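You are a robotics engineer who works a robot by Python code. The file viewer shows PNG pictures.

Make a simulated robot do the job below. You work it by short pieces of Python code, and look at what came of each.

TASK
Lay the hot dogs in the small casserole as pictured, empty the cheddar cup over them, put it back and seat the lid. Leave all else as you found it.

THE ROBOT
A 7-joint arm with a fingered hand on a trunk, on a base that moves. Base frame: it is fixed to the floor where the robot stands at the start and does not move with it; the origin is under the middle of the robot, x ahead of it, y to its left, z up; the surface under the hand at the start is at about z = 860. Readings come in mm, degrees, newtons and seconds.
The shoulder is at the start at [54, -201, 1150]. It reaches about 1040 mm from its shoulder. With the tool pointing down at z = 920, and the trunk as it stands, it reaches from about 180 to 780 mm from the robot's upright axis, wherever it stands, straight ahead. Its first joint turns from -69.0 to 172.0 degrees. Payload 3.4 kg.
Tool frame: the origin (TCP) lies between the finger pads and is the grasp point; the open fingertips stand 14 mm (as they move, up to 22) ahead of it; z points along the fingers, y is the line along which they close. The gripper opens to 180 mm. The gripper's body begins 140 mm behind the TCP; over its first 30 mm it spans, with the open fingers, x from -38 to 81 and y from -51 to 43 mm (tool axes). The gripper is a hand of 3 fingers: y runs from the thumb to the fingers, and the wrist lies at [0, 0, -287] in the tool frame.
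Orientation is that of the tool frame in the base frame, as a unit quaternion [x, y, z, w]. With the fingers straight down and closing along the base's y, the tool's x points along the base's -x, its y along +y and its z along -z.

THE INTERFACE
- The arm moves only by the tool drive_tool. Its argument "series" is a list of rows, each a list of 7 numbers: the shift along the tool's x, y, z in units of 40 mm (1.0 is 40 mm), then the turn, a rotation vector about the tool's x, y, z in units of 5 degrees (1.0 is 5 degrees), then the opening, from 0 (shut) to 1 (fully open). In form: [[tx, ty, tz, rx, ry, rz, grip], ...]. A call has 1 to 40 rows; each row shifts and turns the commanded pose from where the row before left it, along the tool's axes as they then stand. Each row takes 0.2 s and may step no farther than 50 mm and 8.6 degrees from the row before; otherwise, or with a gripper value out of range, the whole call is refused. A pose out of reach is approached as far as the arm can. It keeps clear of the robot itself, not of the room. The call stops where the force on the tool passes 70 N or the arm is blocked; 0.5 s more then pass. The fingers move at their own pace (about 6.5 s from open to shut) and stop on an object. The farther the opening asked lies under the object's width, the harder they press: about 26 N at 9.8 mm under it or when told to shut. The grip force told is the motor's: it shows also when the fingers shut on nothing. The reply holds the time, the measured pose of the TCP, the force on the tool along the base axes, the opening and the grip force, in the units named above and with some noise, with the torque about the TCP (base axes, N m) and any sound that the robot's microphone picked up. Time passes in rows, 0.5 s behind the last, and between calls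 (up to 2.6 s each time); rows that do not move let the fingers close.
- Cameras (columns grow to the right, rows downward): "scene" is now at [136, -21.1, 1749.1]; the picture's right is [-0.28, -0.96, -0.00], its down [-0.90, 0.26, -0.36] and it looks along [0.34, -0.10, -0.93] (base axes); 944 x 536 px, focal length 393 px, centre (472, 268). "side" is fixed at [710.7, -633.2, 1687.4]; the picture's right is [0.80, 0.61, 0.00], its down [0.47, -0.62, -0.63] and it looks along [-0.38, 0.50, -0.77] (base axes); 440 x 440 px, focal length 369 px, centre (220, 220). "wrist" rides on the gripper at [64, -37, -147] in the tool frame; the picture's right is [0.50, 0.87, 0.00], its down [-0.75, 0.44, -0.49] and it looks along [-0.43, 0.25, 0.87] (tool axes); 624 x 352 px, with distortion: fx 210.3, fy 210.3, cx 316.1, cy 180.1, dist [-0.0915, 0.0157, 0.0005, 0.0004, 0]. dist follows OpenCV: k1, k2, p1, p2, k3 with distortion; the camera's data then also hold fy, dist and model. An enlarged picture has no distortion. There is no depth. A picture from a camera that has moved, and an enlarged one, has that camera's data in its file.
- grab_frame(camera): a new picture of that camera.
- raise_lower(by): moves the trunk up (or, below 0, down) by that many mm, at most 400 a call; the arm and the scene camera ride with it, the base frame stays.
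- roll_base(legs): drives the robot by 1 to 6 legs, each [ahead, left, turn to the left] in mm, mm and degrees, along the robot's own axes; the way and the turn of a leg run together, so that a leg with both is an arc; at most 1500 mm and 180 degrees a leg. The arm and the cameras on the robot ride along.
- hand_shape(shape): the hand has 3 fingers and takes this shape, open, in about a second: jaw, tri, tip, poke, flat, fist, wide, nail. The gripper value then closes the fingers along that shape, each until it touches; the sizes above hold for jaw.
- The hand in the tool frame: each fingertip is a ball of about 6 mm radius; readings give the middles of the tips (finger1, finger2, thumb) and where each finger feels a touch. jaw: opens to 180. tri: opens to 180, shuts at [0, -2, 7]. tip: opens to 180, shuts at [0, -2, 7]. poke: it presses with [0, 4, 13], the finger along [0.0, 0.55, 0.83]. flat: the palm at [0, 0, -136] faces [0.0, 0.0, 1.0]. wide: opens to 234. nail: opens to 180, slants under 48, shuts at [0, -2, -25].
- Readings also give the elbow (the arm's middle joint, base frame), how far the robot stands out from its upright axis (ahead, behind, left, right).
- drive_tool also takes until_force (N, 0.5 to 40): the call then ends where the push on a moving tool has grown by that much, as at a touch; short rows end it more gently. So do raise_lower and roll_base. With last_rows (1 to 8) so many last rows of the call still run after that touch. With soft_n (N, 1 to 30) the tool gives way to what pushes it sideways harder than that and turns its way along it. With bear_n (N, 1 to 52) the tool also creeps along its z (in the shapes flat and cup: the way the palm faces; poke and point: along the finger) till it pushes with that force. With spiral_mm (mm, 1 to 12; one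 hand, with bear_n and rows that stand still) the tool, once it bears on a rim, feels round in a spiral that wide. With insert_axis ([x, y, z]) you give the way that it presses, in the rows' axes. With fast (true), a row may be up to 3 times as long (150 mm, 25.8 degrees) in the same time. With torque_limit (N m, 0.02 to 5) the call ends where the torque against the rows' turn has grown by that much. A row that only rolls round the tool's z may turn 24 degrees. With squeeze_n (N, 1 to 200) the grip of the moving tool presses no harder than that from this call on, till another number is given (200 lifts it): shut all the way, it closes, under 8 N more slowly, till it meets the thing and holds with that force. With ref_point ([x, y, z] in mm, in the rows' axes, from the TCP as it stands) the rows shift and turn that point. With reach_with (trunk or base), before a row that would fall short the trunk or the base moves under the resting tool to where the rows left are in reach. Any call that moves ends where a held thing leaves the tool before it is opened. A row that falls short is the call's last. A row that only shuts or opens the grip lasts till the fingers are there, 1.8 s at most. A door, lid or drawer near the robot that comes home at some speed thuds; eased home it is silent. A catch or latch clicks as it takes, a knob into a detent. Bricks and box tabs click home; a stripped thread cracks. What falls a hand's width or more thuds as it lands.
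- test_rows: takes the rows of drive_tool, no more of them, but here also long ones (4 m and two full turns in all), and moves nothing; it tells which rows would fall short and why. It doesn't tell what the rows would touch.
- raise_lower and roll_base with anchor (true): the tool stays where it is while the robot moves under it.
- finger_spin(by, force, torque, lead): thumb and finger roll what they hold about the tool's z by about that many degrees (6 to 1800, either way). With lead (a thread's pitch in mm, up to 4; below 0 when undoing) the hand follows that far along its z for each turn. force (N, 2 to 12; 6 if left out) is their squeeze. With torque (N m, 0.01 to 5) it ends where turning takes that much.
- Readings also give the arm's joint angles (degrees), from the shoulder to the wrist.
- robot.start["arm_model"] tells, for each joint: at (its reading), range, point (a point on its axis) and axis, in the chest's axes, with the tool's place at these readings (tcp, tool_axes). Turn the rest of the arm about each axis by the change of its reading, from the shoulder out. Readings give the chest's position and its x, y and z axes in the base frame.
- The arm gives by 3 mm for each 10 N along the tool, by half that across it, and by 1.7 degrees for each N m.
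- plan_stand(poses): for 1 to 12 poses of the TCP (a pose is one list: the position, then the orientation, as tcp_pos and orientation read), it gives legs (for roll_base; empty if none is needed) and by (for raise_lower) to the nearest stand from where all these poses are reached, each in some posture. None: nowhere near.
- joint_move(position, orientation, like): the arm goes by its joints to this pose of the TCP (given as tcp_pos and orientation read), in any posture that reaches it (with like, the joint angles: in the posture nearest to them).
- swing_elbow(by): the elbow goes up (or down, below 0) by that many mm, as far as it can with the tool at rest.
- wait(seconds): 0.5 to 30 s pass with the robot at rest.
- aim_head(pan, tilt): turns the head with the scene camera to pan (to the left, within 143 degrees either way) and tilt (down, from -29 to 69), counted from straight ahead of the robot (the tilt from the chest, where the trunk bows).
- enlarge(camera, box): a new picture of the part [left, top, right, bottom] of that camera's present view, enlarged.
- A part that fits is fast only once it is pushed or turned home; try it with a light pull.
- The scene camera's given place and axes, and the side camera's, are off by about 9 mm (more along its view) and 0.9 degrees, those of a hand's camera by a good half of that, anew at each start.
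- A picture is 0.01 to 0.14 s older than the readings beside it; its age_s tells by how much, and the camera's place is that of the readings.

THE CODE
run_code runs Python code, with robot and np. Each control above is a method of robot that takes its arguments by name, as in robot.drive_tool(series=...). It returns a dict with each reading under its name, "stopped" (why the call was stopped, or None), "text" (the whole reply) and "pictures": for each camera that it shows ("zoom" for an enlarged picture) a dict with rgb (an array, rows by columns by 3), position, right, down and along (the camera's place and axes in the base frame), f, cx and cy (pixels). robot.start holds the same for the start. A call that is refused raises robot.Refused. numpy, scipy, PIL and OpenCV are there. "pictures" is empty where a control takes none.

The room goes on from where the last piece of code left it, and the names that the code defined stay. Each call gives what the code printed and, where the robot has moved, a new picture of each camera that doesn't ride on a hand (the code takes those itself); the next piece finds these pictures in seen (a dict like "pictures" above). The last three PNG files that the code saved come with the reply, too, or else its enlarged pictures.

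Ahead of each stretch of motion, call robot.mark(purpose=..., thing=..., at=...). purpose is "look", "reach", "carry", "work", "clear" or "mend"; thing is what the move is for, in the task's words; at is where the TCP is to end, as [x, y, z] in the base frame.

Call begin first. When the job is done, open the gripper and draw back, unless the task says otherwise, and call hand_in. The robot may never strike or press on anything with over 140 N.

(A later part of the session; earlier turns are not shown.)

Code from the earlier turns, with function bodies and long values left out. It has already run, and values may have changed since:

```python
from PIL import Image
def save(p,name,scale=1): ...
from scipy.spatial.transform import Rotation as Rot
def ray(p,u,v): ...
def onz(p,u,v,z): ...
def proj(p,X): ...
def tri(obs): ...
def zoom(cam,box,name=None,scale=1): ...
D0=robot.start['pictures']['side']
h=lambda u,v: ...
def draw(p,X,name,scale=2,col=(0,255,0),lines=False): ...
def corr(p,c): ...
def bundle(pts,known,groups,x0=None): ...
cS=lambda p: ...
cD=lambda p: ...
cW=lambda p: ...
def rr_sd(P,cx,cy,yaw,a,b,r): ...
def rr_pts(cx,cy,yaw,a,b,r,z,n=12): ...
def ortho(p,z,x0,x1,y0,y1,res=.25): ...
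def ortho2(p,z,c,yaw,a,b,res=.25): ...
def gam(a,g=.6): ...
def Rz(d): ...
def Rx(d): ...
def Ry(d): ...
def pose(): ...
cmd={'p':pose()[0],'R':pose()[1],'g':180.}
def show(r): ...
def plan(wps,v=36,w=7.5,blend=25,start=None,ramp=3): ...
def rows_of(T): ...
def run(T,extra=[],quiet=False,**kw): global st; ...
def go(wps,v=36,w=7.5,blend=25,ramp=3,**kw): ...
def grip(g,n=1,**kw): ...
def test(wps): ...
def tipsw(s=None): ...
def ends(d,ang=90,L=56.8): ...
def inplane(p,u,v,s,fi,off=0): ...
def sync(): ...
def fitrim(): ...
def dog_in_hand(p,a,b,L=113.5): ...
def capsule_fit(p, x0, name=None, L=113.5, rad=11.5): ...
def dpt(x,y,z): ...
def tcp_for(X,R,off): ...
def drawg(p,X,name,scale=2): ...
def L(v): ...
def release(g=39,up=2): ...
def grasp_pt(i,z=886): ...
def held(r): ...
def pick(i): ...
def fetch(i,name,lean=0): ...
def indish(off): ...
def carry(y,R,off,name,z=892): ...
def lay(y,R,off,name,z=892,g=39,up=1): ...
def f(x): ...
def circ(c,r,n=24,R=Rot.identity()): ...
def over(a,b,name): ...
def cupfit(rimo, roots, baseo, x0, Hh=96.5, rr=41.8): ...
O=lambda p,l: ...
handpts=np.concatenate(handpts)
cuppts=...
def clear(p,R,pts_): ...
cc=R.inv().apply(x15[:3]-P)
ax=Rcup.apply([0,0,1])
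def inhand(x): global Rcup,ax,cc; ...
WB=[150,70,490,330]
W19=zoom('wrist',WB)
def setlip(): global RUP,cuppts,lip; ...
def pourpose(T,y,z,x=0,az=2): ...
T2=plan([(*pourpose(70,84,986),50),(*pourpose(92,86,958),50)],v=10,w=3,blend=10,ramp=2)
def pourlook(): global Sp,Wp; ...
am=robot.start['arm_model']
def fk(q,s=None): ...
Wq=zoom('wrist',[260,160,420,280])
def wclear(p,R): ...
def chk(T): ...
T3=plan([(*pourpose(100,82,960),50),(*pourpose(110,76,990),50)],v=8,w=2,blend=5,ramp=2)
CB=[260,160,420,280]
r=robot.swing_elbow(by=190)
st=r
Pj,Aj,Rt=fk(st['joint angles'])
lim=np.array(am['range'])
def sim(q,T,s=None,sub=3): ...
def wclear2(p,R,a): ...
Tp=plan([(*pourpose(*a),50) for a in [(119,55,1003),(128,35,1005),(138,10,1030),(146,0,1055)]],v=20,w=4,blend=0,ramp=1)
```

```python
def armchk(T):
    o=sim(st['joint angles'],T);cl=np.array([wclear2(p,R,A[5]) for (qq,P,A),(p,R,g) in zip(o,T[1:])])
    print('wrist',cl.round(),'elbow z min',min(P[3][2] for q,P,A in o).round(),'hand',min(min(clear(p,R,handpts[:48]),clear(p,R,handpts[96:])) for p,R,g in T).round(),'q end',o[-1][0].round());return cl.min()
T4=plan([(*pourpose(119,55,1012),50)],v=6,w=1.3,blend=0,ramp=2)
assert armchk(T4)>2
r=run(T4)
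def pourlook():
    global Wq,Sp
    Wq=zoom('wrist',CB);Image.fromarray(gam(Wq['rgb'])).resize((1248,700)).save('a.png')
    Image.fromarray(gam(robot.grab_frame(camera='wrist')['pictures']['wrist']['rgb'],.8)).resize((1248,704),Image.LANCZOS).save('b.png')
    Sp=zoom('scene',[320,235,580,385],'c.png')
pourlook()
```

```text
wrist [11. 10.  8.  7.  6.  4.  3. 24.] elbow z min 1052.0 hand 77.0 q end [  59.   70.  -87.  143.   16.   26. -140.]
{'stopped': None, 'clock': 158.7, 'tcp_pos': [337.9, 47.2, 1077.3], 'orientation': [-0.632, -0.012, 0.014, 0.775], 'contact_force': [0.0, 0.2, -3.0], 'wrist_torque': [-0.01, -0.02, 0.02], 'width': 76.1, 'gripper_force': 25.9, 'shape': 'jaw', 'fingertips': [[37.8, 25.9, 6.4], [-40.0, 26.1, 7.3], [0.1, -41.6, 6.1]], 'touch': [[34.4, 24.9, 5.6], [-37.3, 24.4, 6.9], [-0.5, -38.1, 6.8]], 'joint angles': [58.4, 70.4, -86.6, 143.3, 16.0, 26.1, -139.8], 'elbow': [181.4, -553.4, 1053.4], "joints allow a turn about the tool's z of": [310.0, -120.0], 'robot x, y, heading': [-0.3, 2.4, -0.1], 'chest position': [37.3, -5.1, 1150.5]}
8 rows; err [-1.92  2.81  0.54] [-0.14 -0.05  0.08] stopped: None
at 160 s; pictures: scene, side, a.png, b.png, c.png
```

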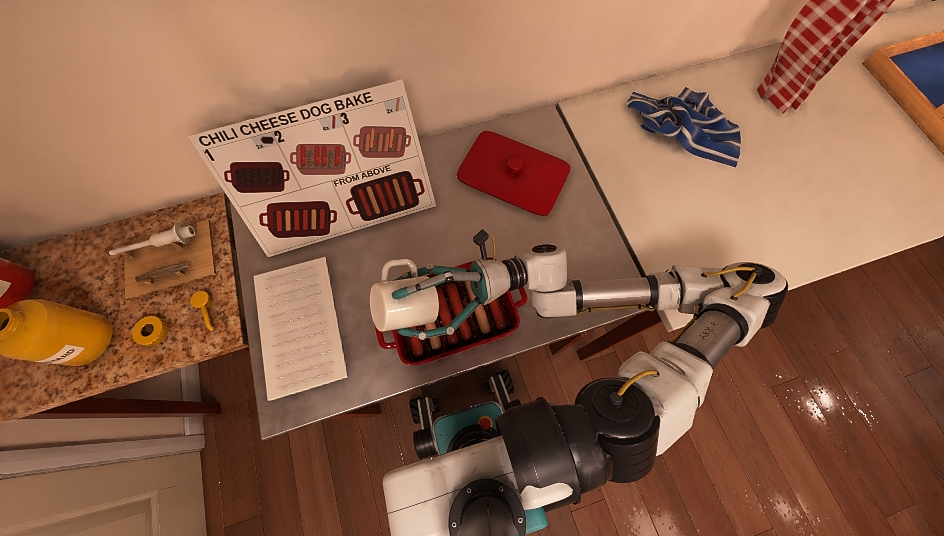

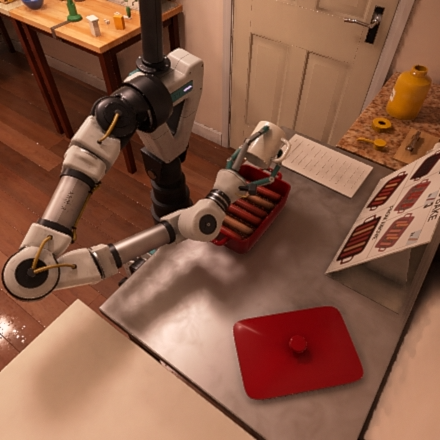

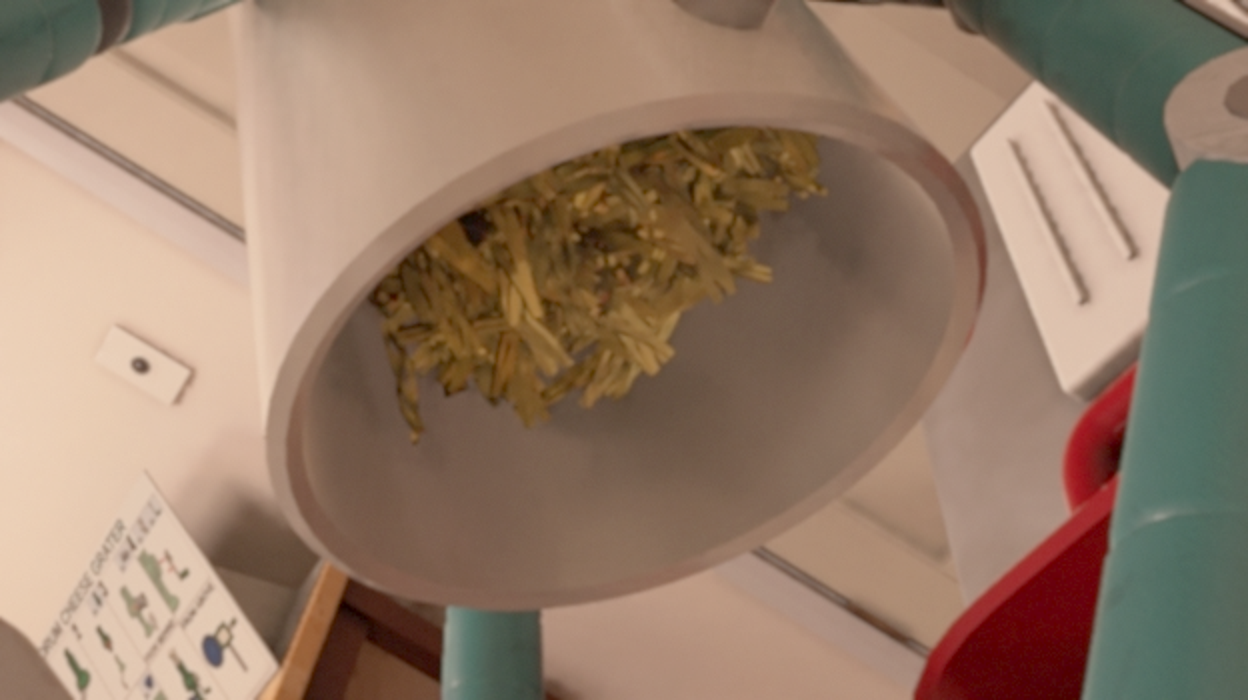

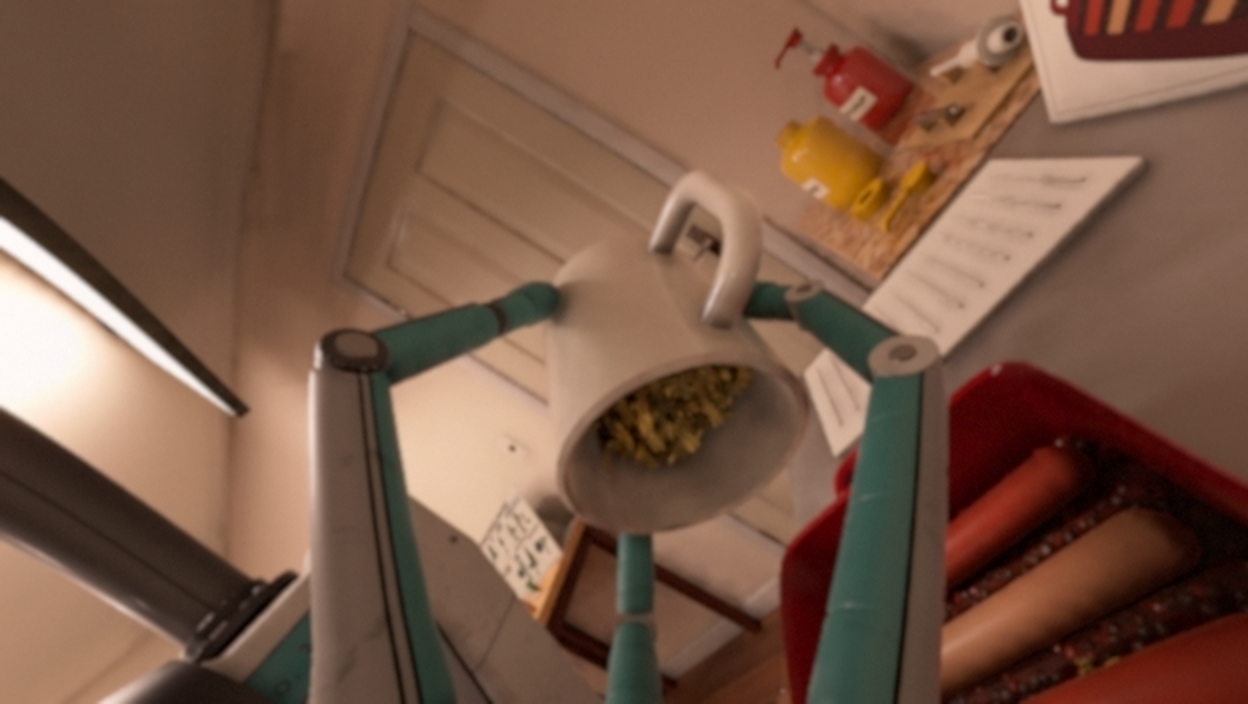

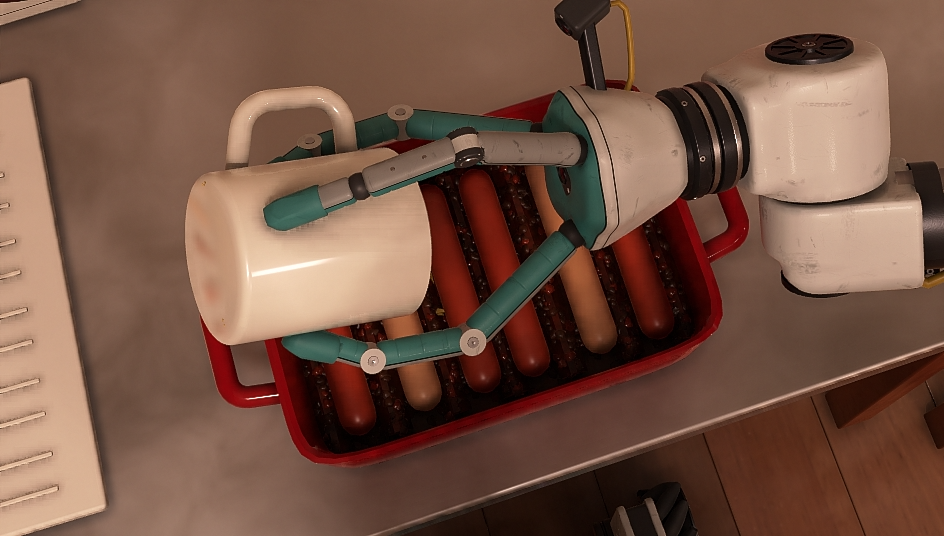

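```python
T5=plan([(*pourpose(123,48,1010),50),(*pourpose(128,38,1008),50)],v=6,w=1.0,blend=3,ramp=2)
assert armchk(T5)>0
r=run(T5)
pourlook()
```

```text
wrist [22. 18. 14. 10.  6.  3. -1. -5.  3.  1.] elbow z min 1039.0 hand 28.0 q end [  51.   71.  -85.  140.   21.   38. -148.]
Traceback (most recent call last):
  File "code50", line 2, in <module>
    assert armchk(T5)>0
           ^^^^^^^^^^^^
AssertionError
at 160 s; pictures: none, as the robot has not moved
```

```python
T5=plan([(*pourpose(123,47,1013),50),(*pourpose(128,34,1013),50)],v=6,w=1.0,blend=3,ramp=2)
assert armchk(T5)>0
r=run(T5)
pourlook()
```

```text
wrist [22. 19. 16. 13.  9.  6. 14. 10.  7.  5.] elbow z min 1044.0 hand 33.0 q end [  51.   72.  -85.  141.   21.   38. -148.]
{'stopped': None, 'clock': 162.7, 'tcp_pos': [339.4, 15.3, 1080.6], 'orientation': [-0.571, -0.008, 0.014, 0.821], 'contact_force': [-0.3, -0.5, -4.7], 'wrist_torque': [-0.01, 0.04, 0.02], 'width': 75.7, 'gripper_force': 25.4, 'shape': 'jaw', 'fingertips': [[37.8, 25.9, 6.4], [-40.1, 24.9, 6.4], [0.2, -41.0, 7.0]], 'touch': [[35.3, 24.6, 6.0], [-38.5, 24.0, 7.1], [-1.0, -37.6, 7.2]], 'joint angles': [50.9, 72.0, -84.0, 140.8, 20.5, 37.5, -147.4], 'elbow': [164.5, -556.1, 1045.0], "joints allow a turn about the tool's z of": [340.0, -110.0], 'robot x, y, heading': [-0.3, 2.4, -0.1], 'chest position': [37.3, -5.3, 1150.5]}
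10 rows; err [-1.51  2.34 -0.48] [-0.39  0.16 -0.19] stopped: None
at 163 s; pictures: scene, side, a.png, b.png, c.png
```

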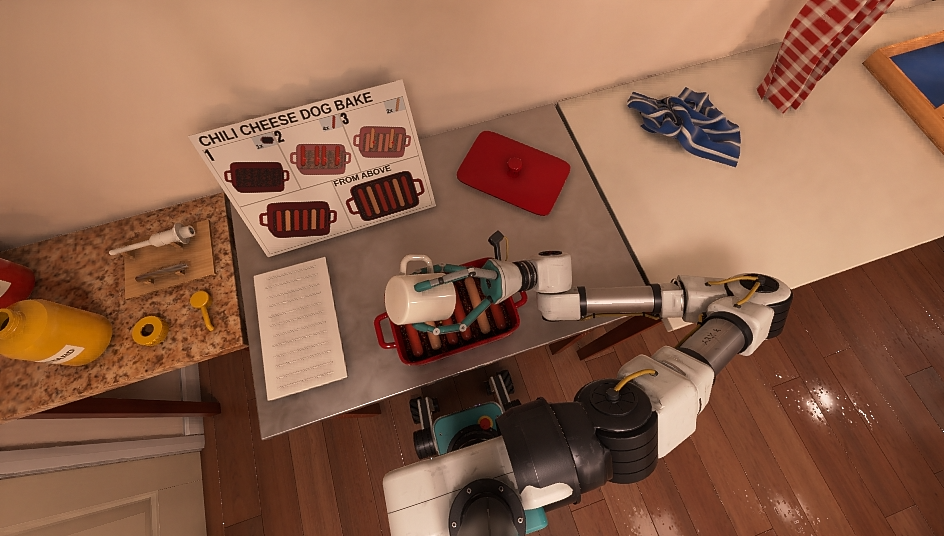

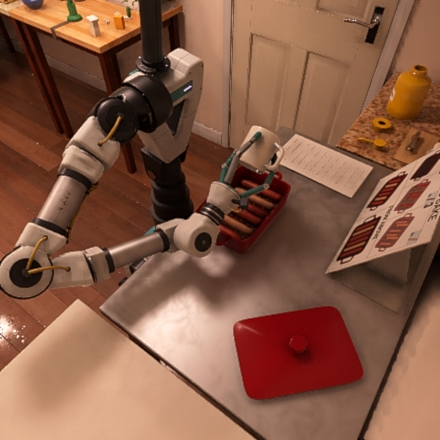

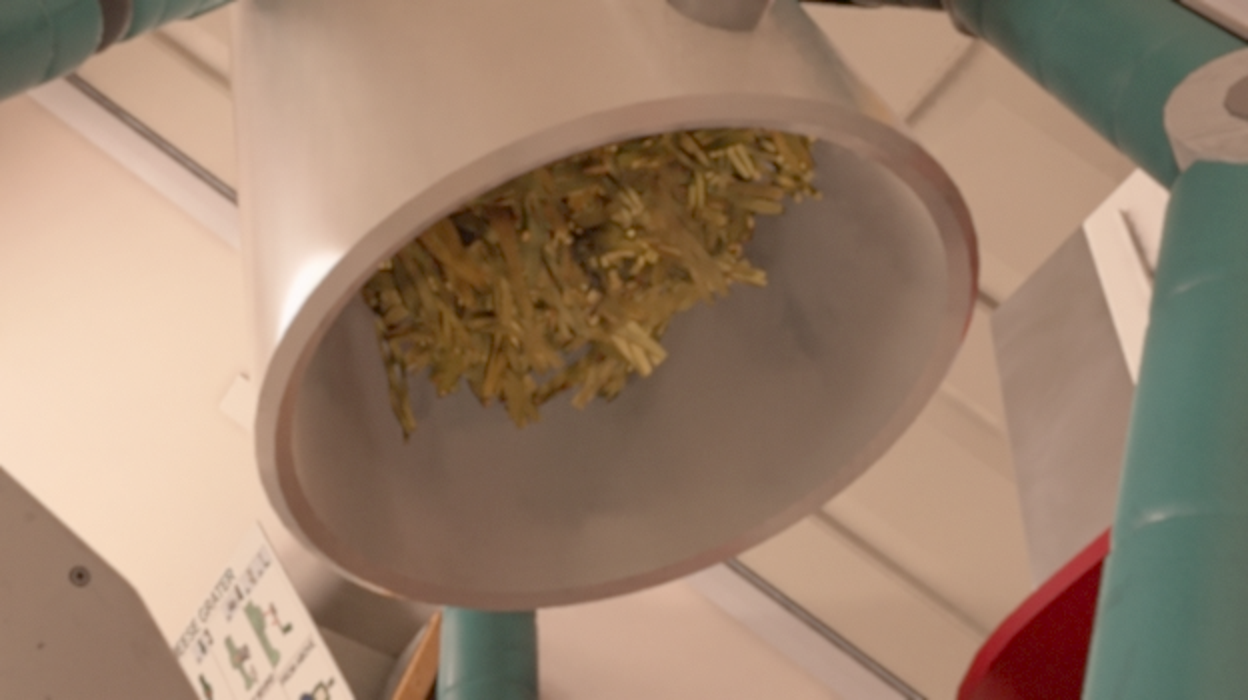

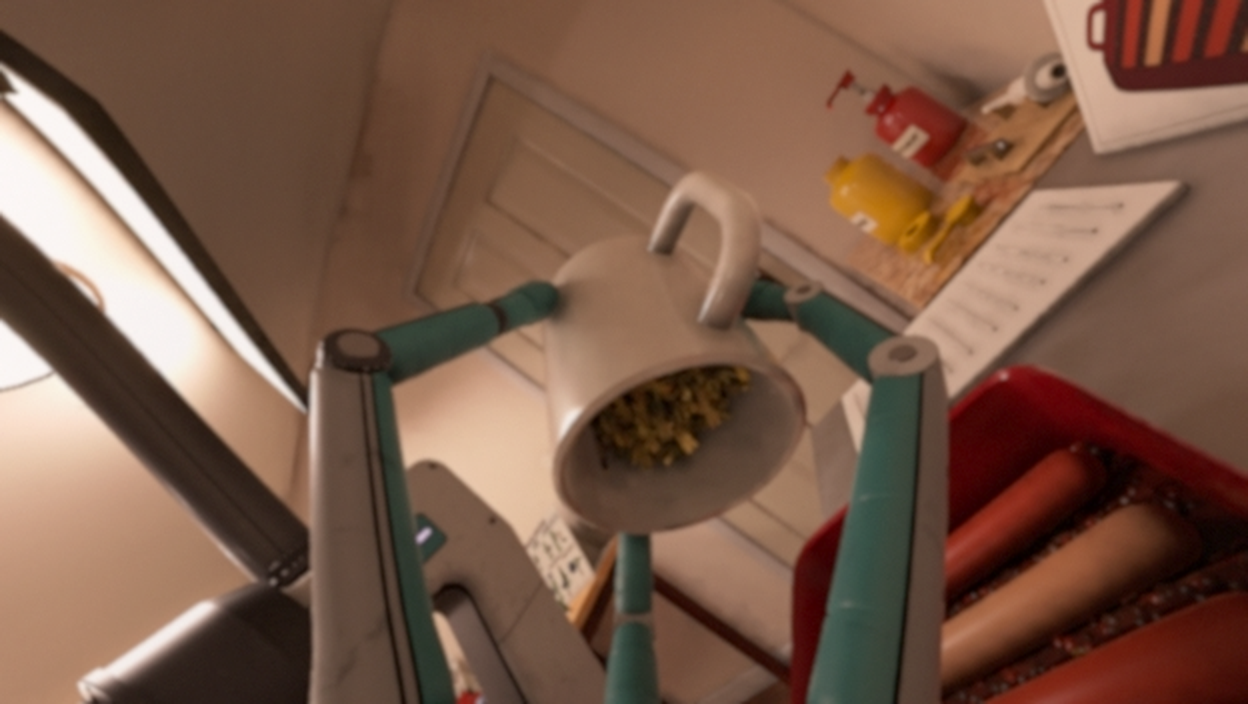

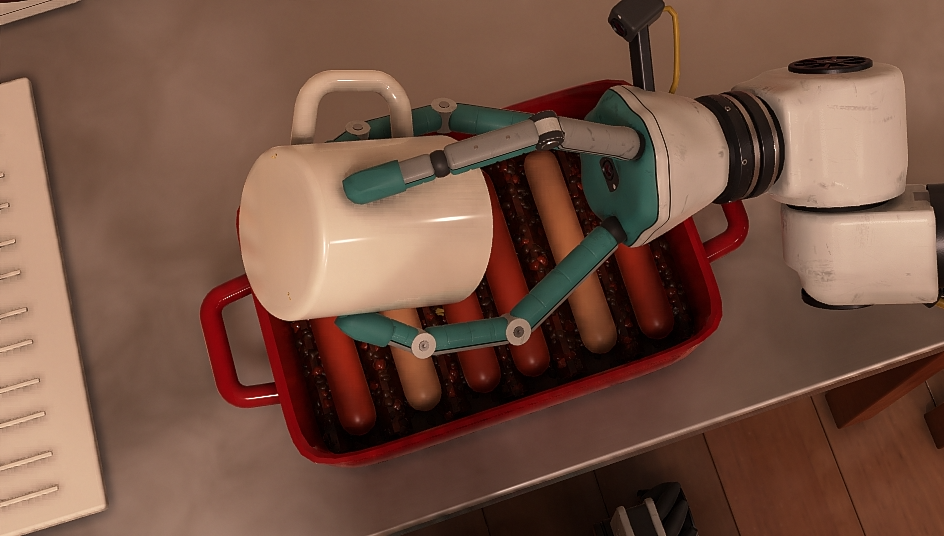

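```python
T6=plan([(*pourpose(133,22,1017),50),(*pourpose(140,12,1034),50)],v=6,w=1.2,blend=3,ramp=2)
assert armchk(T6)>0
r=run(T6)
pourlook()
```

```text
wrist [ 4. 34. 30. 27. 24. 23. 22. 20. 19. 18. 17.] elbow z min 1035.0 hand 23.0 q end [  46.   72.  -83.  138.   26.   51. -153.]
{'stopped': None, 'clock': 165.2, 'tcp_pos': [341.5, -19.2, 1104.8], 'orientation': [-0.479, -0.007, 0.015, 0.878], 'contact_force': [0.0, -0.8, -2.5], 'wrist_torque': [-0.01, 0.03, -0.02], 'width': 75.7, 'gripper_force': 26.0, 'shape': 'jaw', 'fingertips': [[37.8, 25.9, 6.4], [-40.1, 24.9, 6.4], [0.3, -41.3, 5.9]], 'touch': [[34.9, 24.0, 6.6], [-38.3, 24.0, 6.5], [-1.5, -37.6, 7.1]], 'joint angles': [45.2, 71.5, -81.8, 138.4, 25.3, 50.5, -153.5], 'elbow': [152.4, -556.2, 1032.9], "joints allow a turn about the tool's z of": [340.0, -20.0], 'robot x, y, heading': [-0.3, 2.4, -0.1], 'chest position': [37.2, -5.3, 1150.5]}
11 rows; err [-0.69  4.32  0.92] [ 0.02  0.14 -0.13] stopped: None
at 166 s; pictures: scene, side, a.png, b.png, c.png
```

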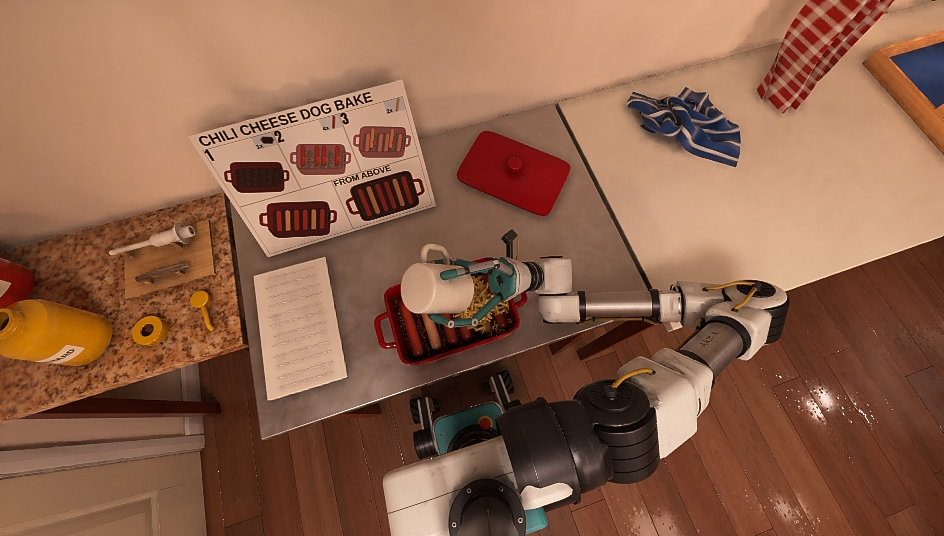

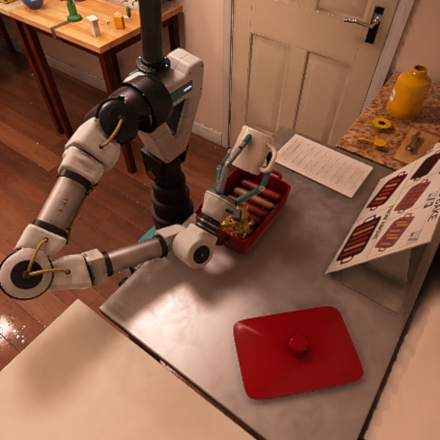

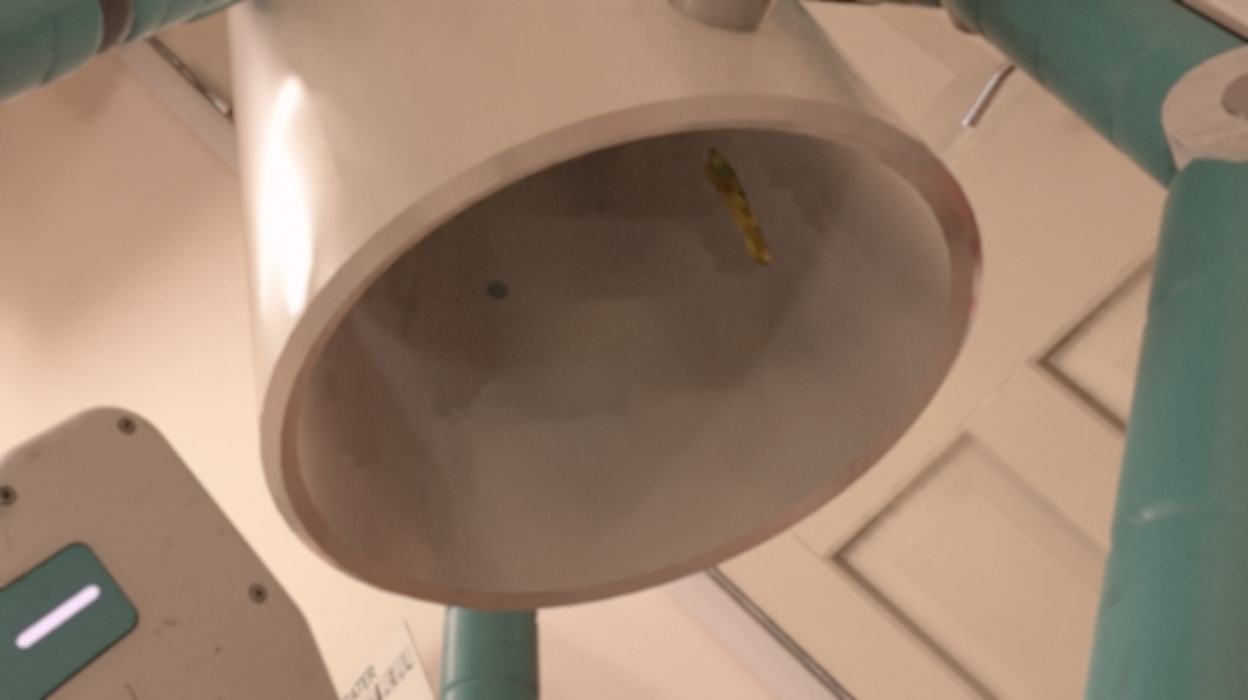

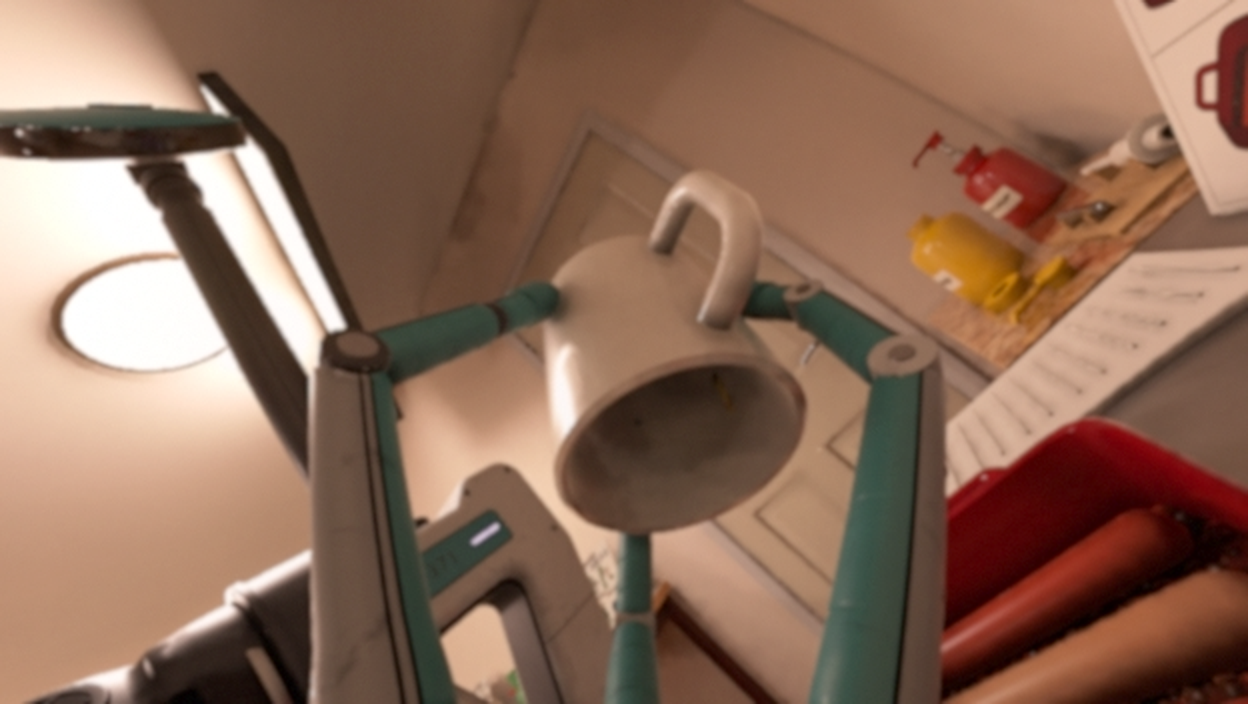

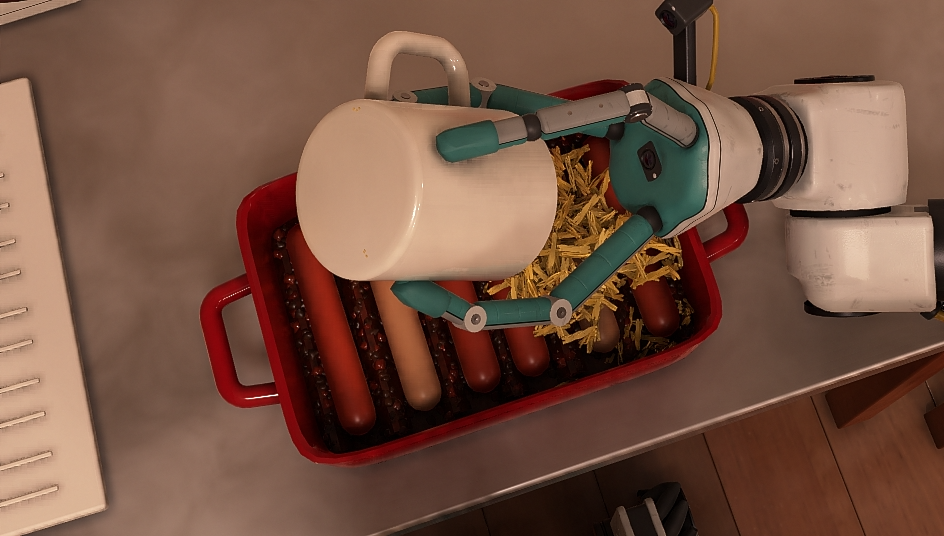

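```python
Sb=zoom('scene',[390,250,480,325],'d.png')
T7=plan([(*pourpose(150,-2,1072),50)],v=12,w=2.5,blend=0,ramp=2)
p,R,g=T7[-1];up=-R.apply(ax)
for k in range(3): T7+=[(p+up*32,R,g),(p,R,g)]
T7+=[(p,R,g)]
assert armchk(T7)>5
print(robot.test_rows(series=rows_of(T7))['text'])
r=run(T7)
Wq=zoom('wrist',CB);Image.fromarray(gam(Wq['rgb'])).resize((1248,700)).save('a.png')
Sp=zoom('scene',[340,235,560,375],'c.png')
```

```text
wrist [17. 18. 19. 20. 21. -7. 21. -7. 21. -7. 21. 21.] elbow z min 1023.0 hand 23.0 q end [  44.   71.  -80.  139.   30.   58. -156.]
Traceback (most recent call last):
  File "code53", line 6, in <module>
    assert armchk(T7)>5
           ^^^^^^^^^^^^
AssertionError
at 166 s; pictures: d.png
```

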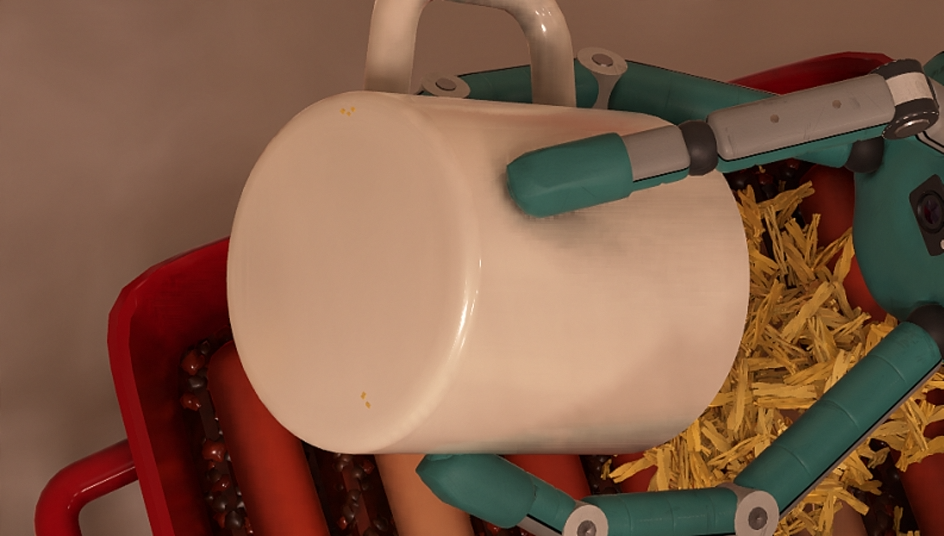

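```python
T7=plan([(*pourpose(150,-14,1072),50)],v=12,w=2.5,blend=0,ramp=2)
p,R,g=T7[-1];up=np.array([0,.35,.94])
for k in range(3): T7+=[(p+up*36,R,g),(p,R,g)]
T7+=[(p,R,g)]
assert armchk(T7)>5
print(robot.test_rows(series=rows_of(T7))['text'])
r=run(T7)
Wq=zoom('wrist',CB);Image.fromarray(gam(Wq['rgb'])).resize((1248,700)).save('a.png')
Sp=zoom('scene',[370,245,540,355],'c.png')
```

```text
wrist [17. 17. 18. 19. 19. 20. 54. 20. 54. 20. 54. 20. 20.] elbow z min 1032.0 hand 23.0 q end [  44.   72.  -80.  139.   30.   60. -155.]
every row is in reach
fingertips at the last pose, as now bent (base frame): [[379.0, -35.0, 1128.0], [301.0, -38.0, 1128.0], [343.0, -82.0, 1176.0]]
{'stopped': None, 'clock': 168.8, 'tcp_pos': [342.4, -57.3, 1142.2], 'orientation': [-0.403, -0.005, 0.014, 0.915], 'contact_force': [-0.2, -0.3, -3.1], 'wrist_torque': [0.03, 0.01, -0.02], 'width': 75.7, 'gripper_force': 25.1, 'shape': 'jaw', 'fingertips': [[37.8, 25.9, 6.4], [-40.1, 24.9, 6.4], [0.3, -41.3, 5.9]], 'touch': [[35.1, 24.2, 5.8], [-37.5, 24.3, 7.0], [-0.7, -38.3, 7.5]], 'joint angles': [42.5, 72.6, -78.4, 138.7, 29.8, 59.7, -154.8], 'elbow': [144.1, -558.7, 1036.6], "joints allow a turn about the tool's z of": [340.0, -20.0], 'robot x, y, heading': [-0.3, 2.4, -0.1], 'chest position': [36.8, -6.8, 1150.6]}
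13 rows; err [-1.12  4.35  1.14] [-0.3   0.13 -0.32] stopped: None
at 169 s; pictures: scene, side, a.png, c.png
```

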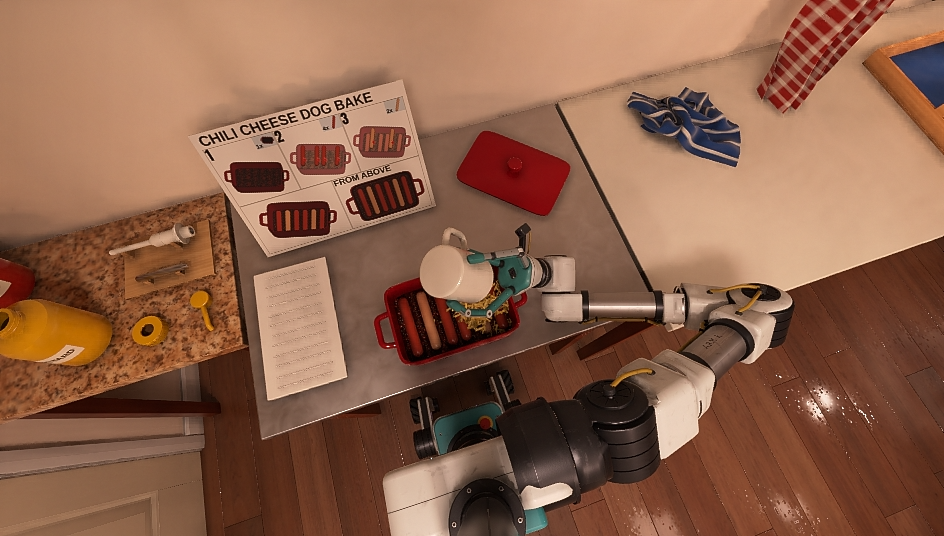

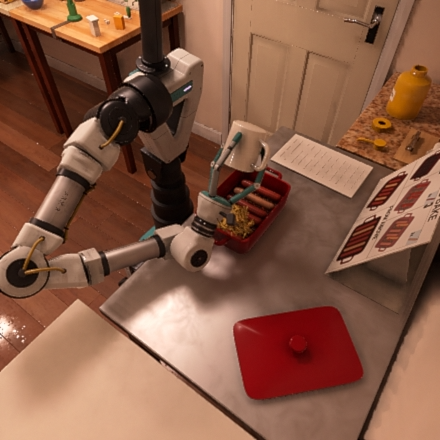

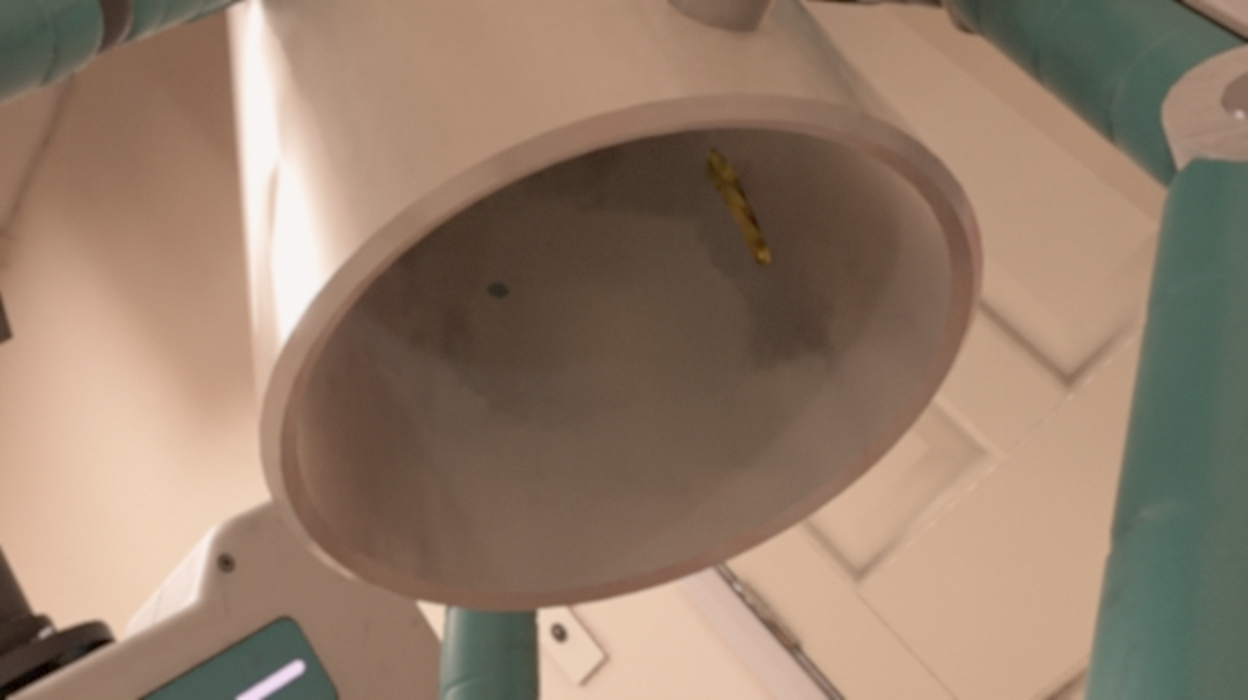

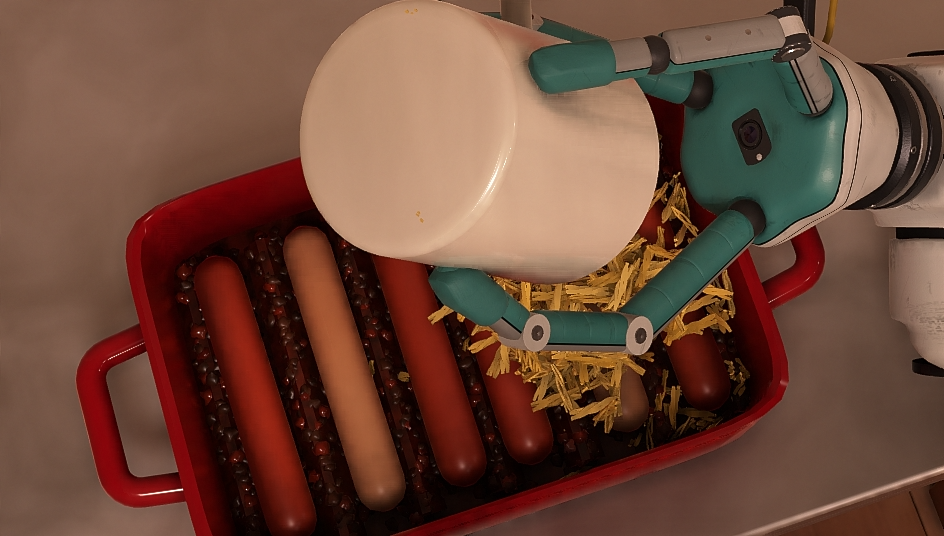

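```python
home=np.array([361,-441.5,860.]);RH=Rz(0)*RUP;gh=tcp_for(home,RH,cc-95*ax);print(gh)
T8=plan([([342,20,1115],Rz(2)*Rx(118)*RUP,50),([342,30,1085],Rz(2)*Rx(75)*RUP,50),([345,-60,1065],Rz(2)*Rx(40)*RUP,50),(gh+[0,70,140],Rx(5)*RH,50),(gh+[0,0,60],RH,50),(gh+[0,0,25],RH,50)],v=32,w=7.5,blend=30)
print(len(T8));c=armchk(T8);print(np.array([clear(p,R,cuppts) for p,R,g in T8]).round())
for q,P,A in sim(st['joint angles'],T8)[::3]:print(q.round(),P[3].round())
print(robot.test_rows(series=rows_of(T8))['text'])
```

```text
[ 361.36 -439.41  900.6 ]
32
wrist [ 25.  36.  56.  76.  93. 122. 159. 187. 219. 257. 259. 281. 307. 325.
 343. 354. 359. 365. 371. 373. 377. 397. 433. 427. 419. 403. 377. 351.
 323. 302. 291.] elbow z min 1039.0 hand 38.0 q end [ 137.   88. -119.  125.  -97.  109.  -56.]
[170. 167. 163. 157. 153. 149. 148. 147. 148. 149. 140. 130. 122. 115.
 110. 105. 102. 100.  83.  66.  70.  83.  89. 133. 133. 132. 121.  99.
  77.  52.  32.  21.]
[  43.   73.  -78.  139.   29.   57. -154.] [ 142. -564. 1039.]
[  52.   76.  -78.  144.   21.   38. -141.] [ 144. -571. 1067.]
[ 64.  76. -75. 141. -15.  27. -94.] [ 164. -570. 1088.]
[ 98.  70. -88. 136. -45.  37. -47.] [ 213. -556. 1153.]
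[116.  63. -90. 130. -54.  58. -28.] [ 244. -534. 1214.]
[125.  57. -92. 126. -57.  78. -22.] [ 260. -511. 1259.]
[128.  63. -94. 125. -59.  92. -27.] [ 225. -535. 1251.]
[130.  70. -96. 123. -66. 105. -35.] [ 190. -555. 1235.]
[ 144.   75. -111.  122.  -75.  112.  -45.] [ 147. -570. 1233.]
[ 141.   84. -115.  124.  -89.  113.  -54.] [ 111. -585. 1186.]
[ 137.   88. -119.  125.  -97.  109.  -56.] [  95. -589. 1163.]
every row is in reach
fingertips at the last pose, as now bent (base frame): [[397.0, -463.0, 930.0], [319.0, -463.0, 930.0], [359.0, -400.0, 911.0]]
at 169 s; pictures: scene, side
```

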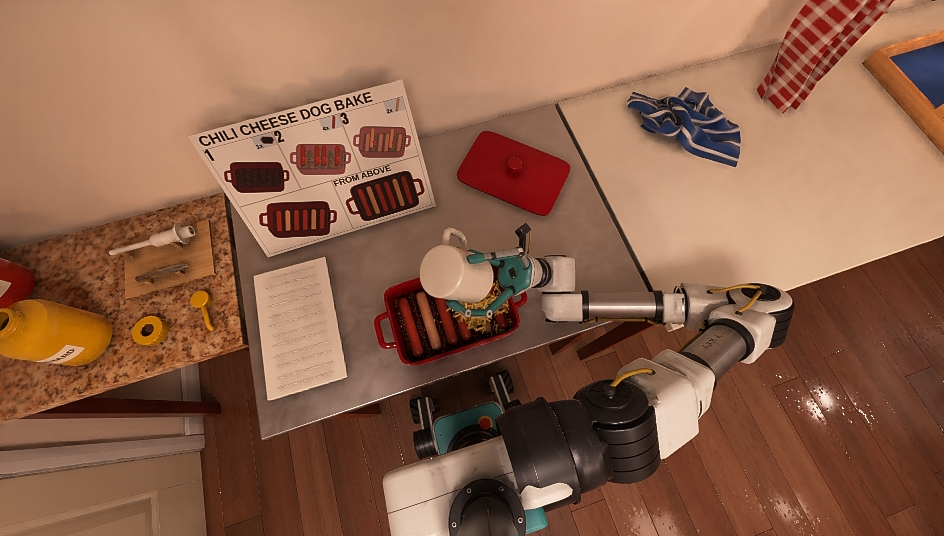

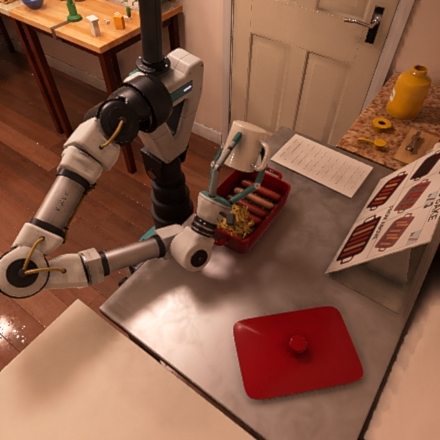

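```python
robot.mark(purpose='carry',thing='cheddar cup',at=L(gh))
T8=plan([([342,20,1115],Rz(2)*Rx(118)*RUP,50),([342,30,1085],Rz(2)*Rx(75)*RUP,50),([345,-30,1070],Rz(2)*Rx(45)*RUP,50)],v=32,w=7,blend=30)
assert armchk(T8)>5
r=run(T8)
P,R=pose();c=P+R.apply(cc)
u,v=proj(cD(D0),c)[0];Dz=zoom('side',[int(u-35),int(v-35),int(u+35),int(v+35)]);Image.fromarray(gam(Dz['rgb'],.7)).resize((880,880)).save('a.png')
Sp=zoom('scene',[370,245,560,375],'c.png')
Wp=zoom('wrist',WB);over(W19,Wp,'b.png')
```

```text
wrist [ 24.  35.  53.  73.  87. 113. 145. 176. 203. 236. 250. 262. 290. 310.
 331. 342. 348.] elbow z min 1037.0 hand 38.0 q end [123.  55. -91. 126. -56.  72. -20.]
{'stopped': None, 'clock': 172.7, 'tcp_pos': [343.5, -26.3, 1071.4], 'orientation': [0.972, 0.017, -0.003, -0.236], 'contact_force': [0.3, -0.2, -1.7], 'wrist_torque': [0.04, 0.02, -0.01], 'width': 75.7, 'gripper_force': 26.1, 'shape': 'jaw', 'fingertips': [[38.0, 24.0, 6.7], [-40.1, 24.9, 6.4], [0.3, -41.3, 5.9]], 'touch': [[34.6, 22.9, 5.0], [-38.7, 24.1, 6.2], [-0.4, -37.9, 7.4]], 'joint angles': [131.5, 55.0, -100.6, 126.8, -53.4, 67.7, -23.1], 'elbow': [261.9, -497.5, 1284.2], "joints allow a turn about the tool's z of": [220.0, -160.0], 'robot x, y, heading': [-0.3, 2.4, -0.1], 'chest position': [38.4, -4.5, 1150.0]}
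17 rows; err [-1.5  3.7  1.4] [-0.45 -0.17 -0.04] stopped: None
at 176 s; pictures: scene, side, a.png, c.png, b.png
```

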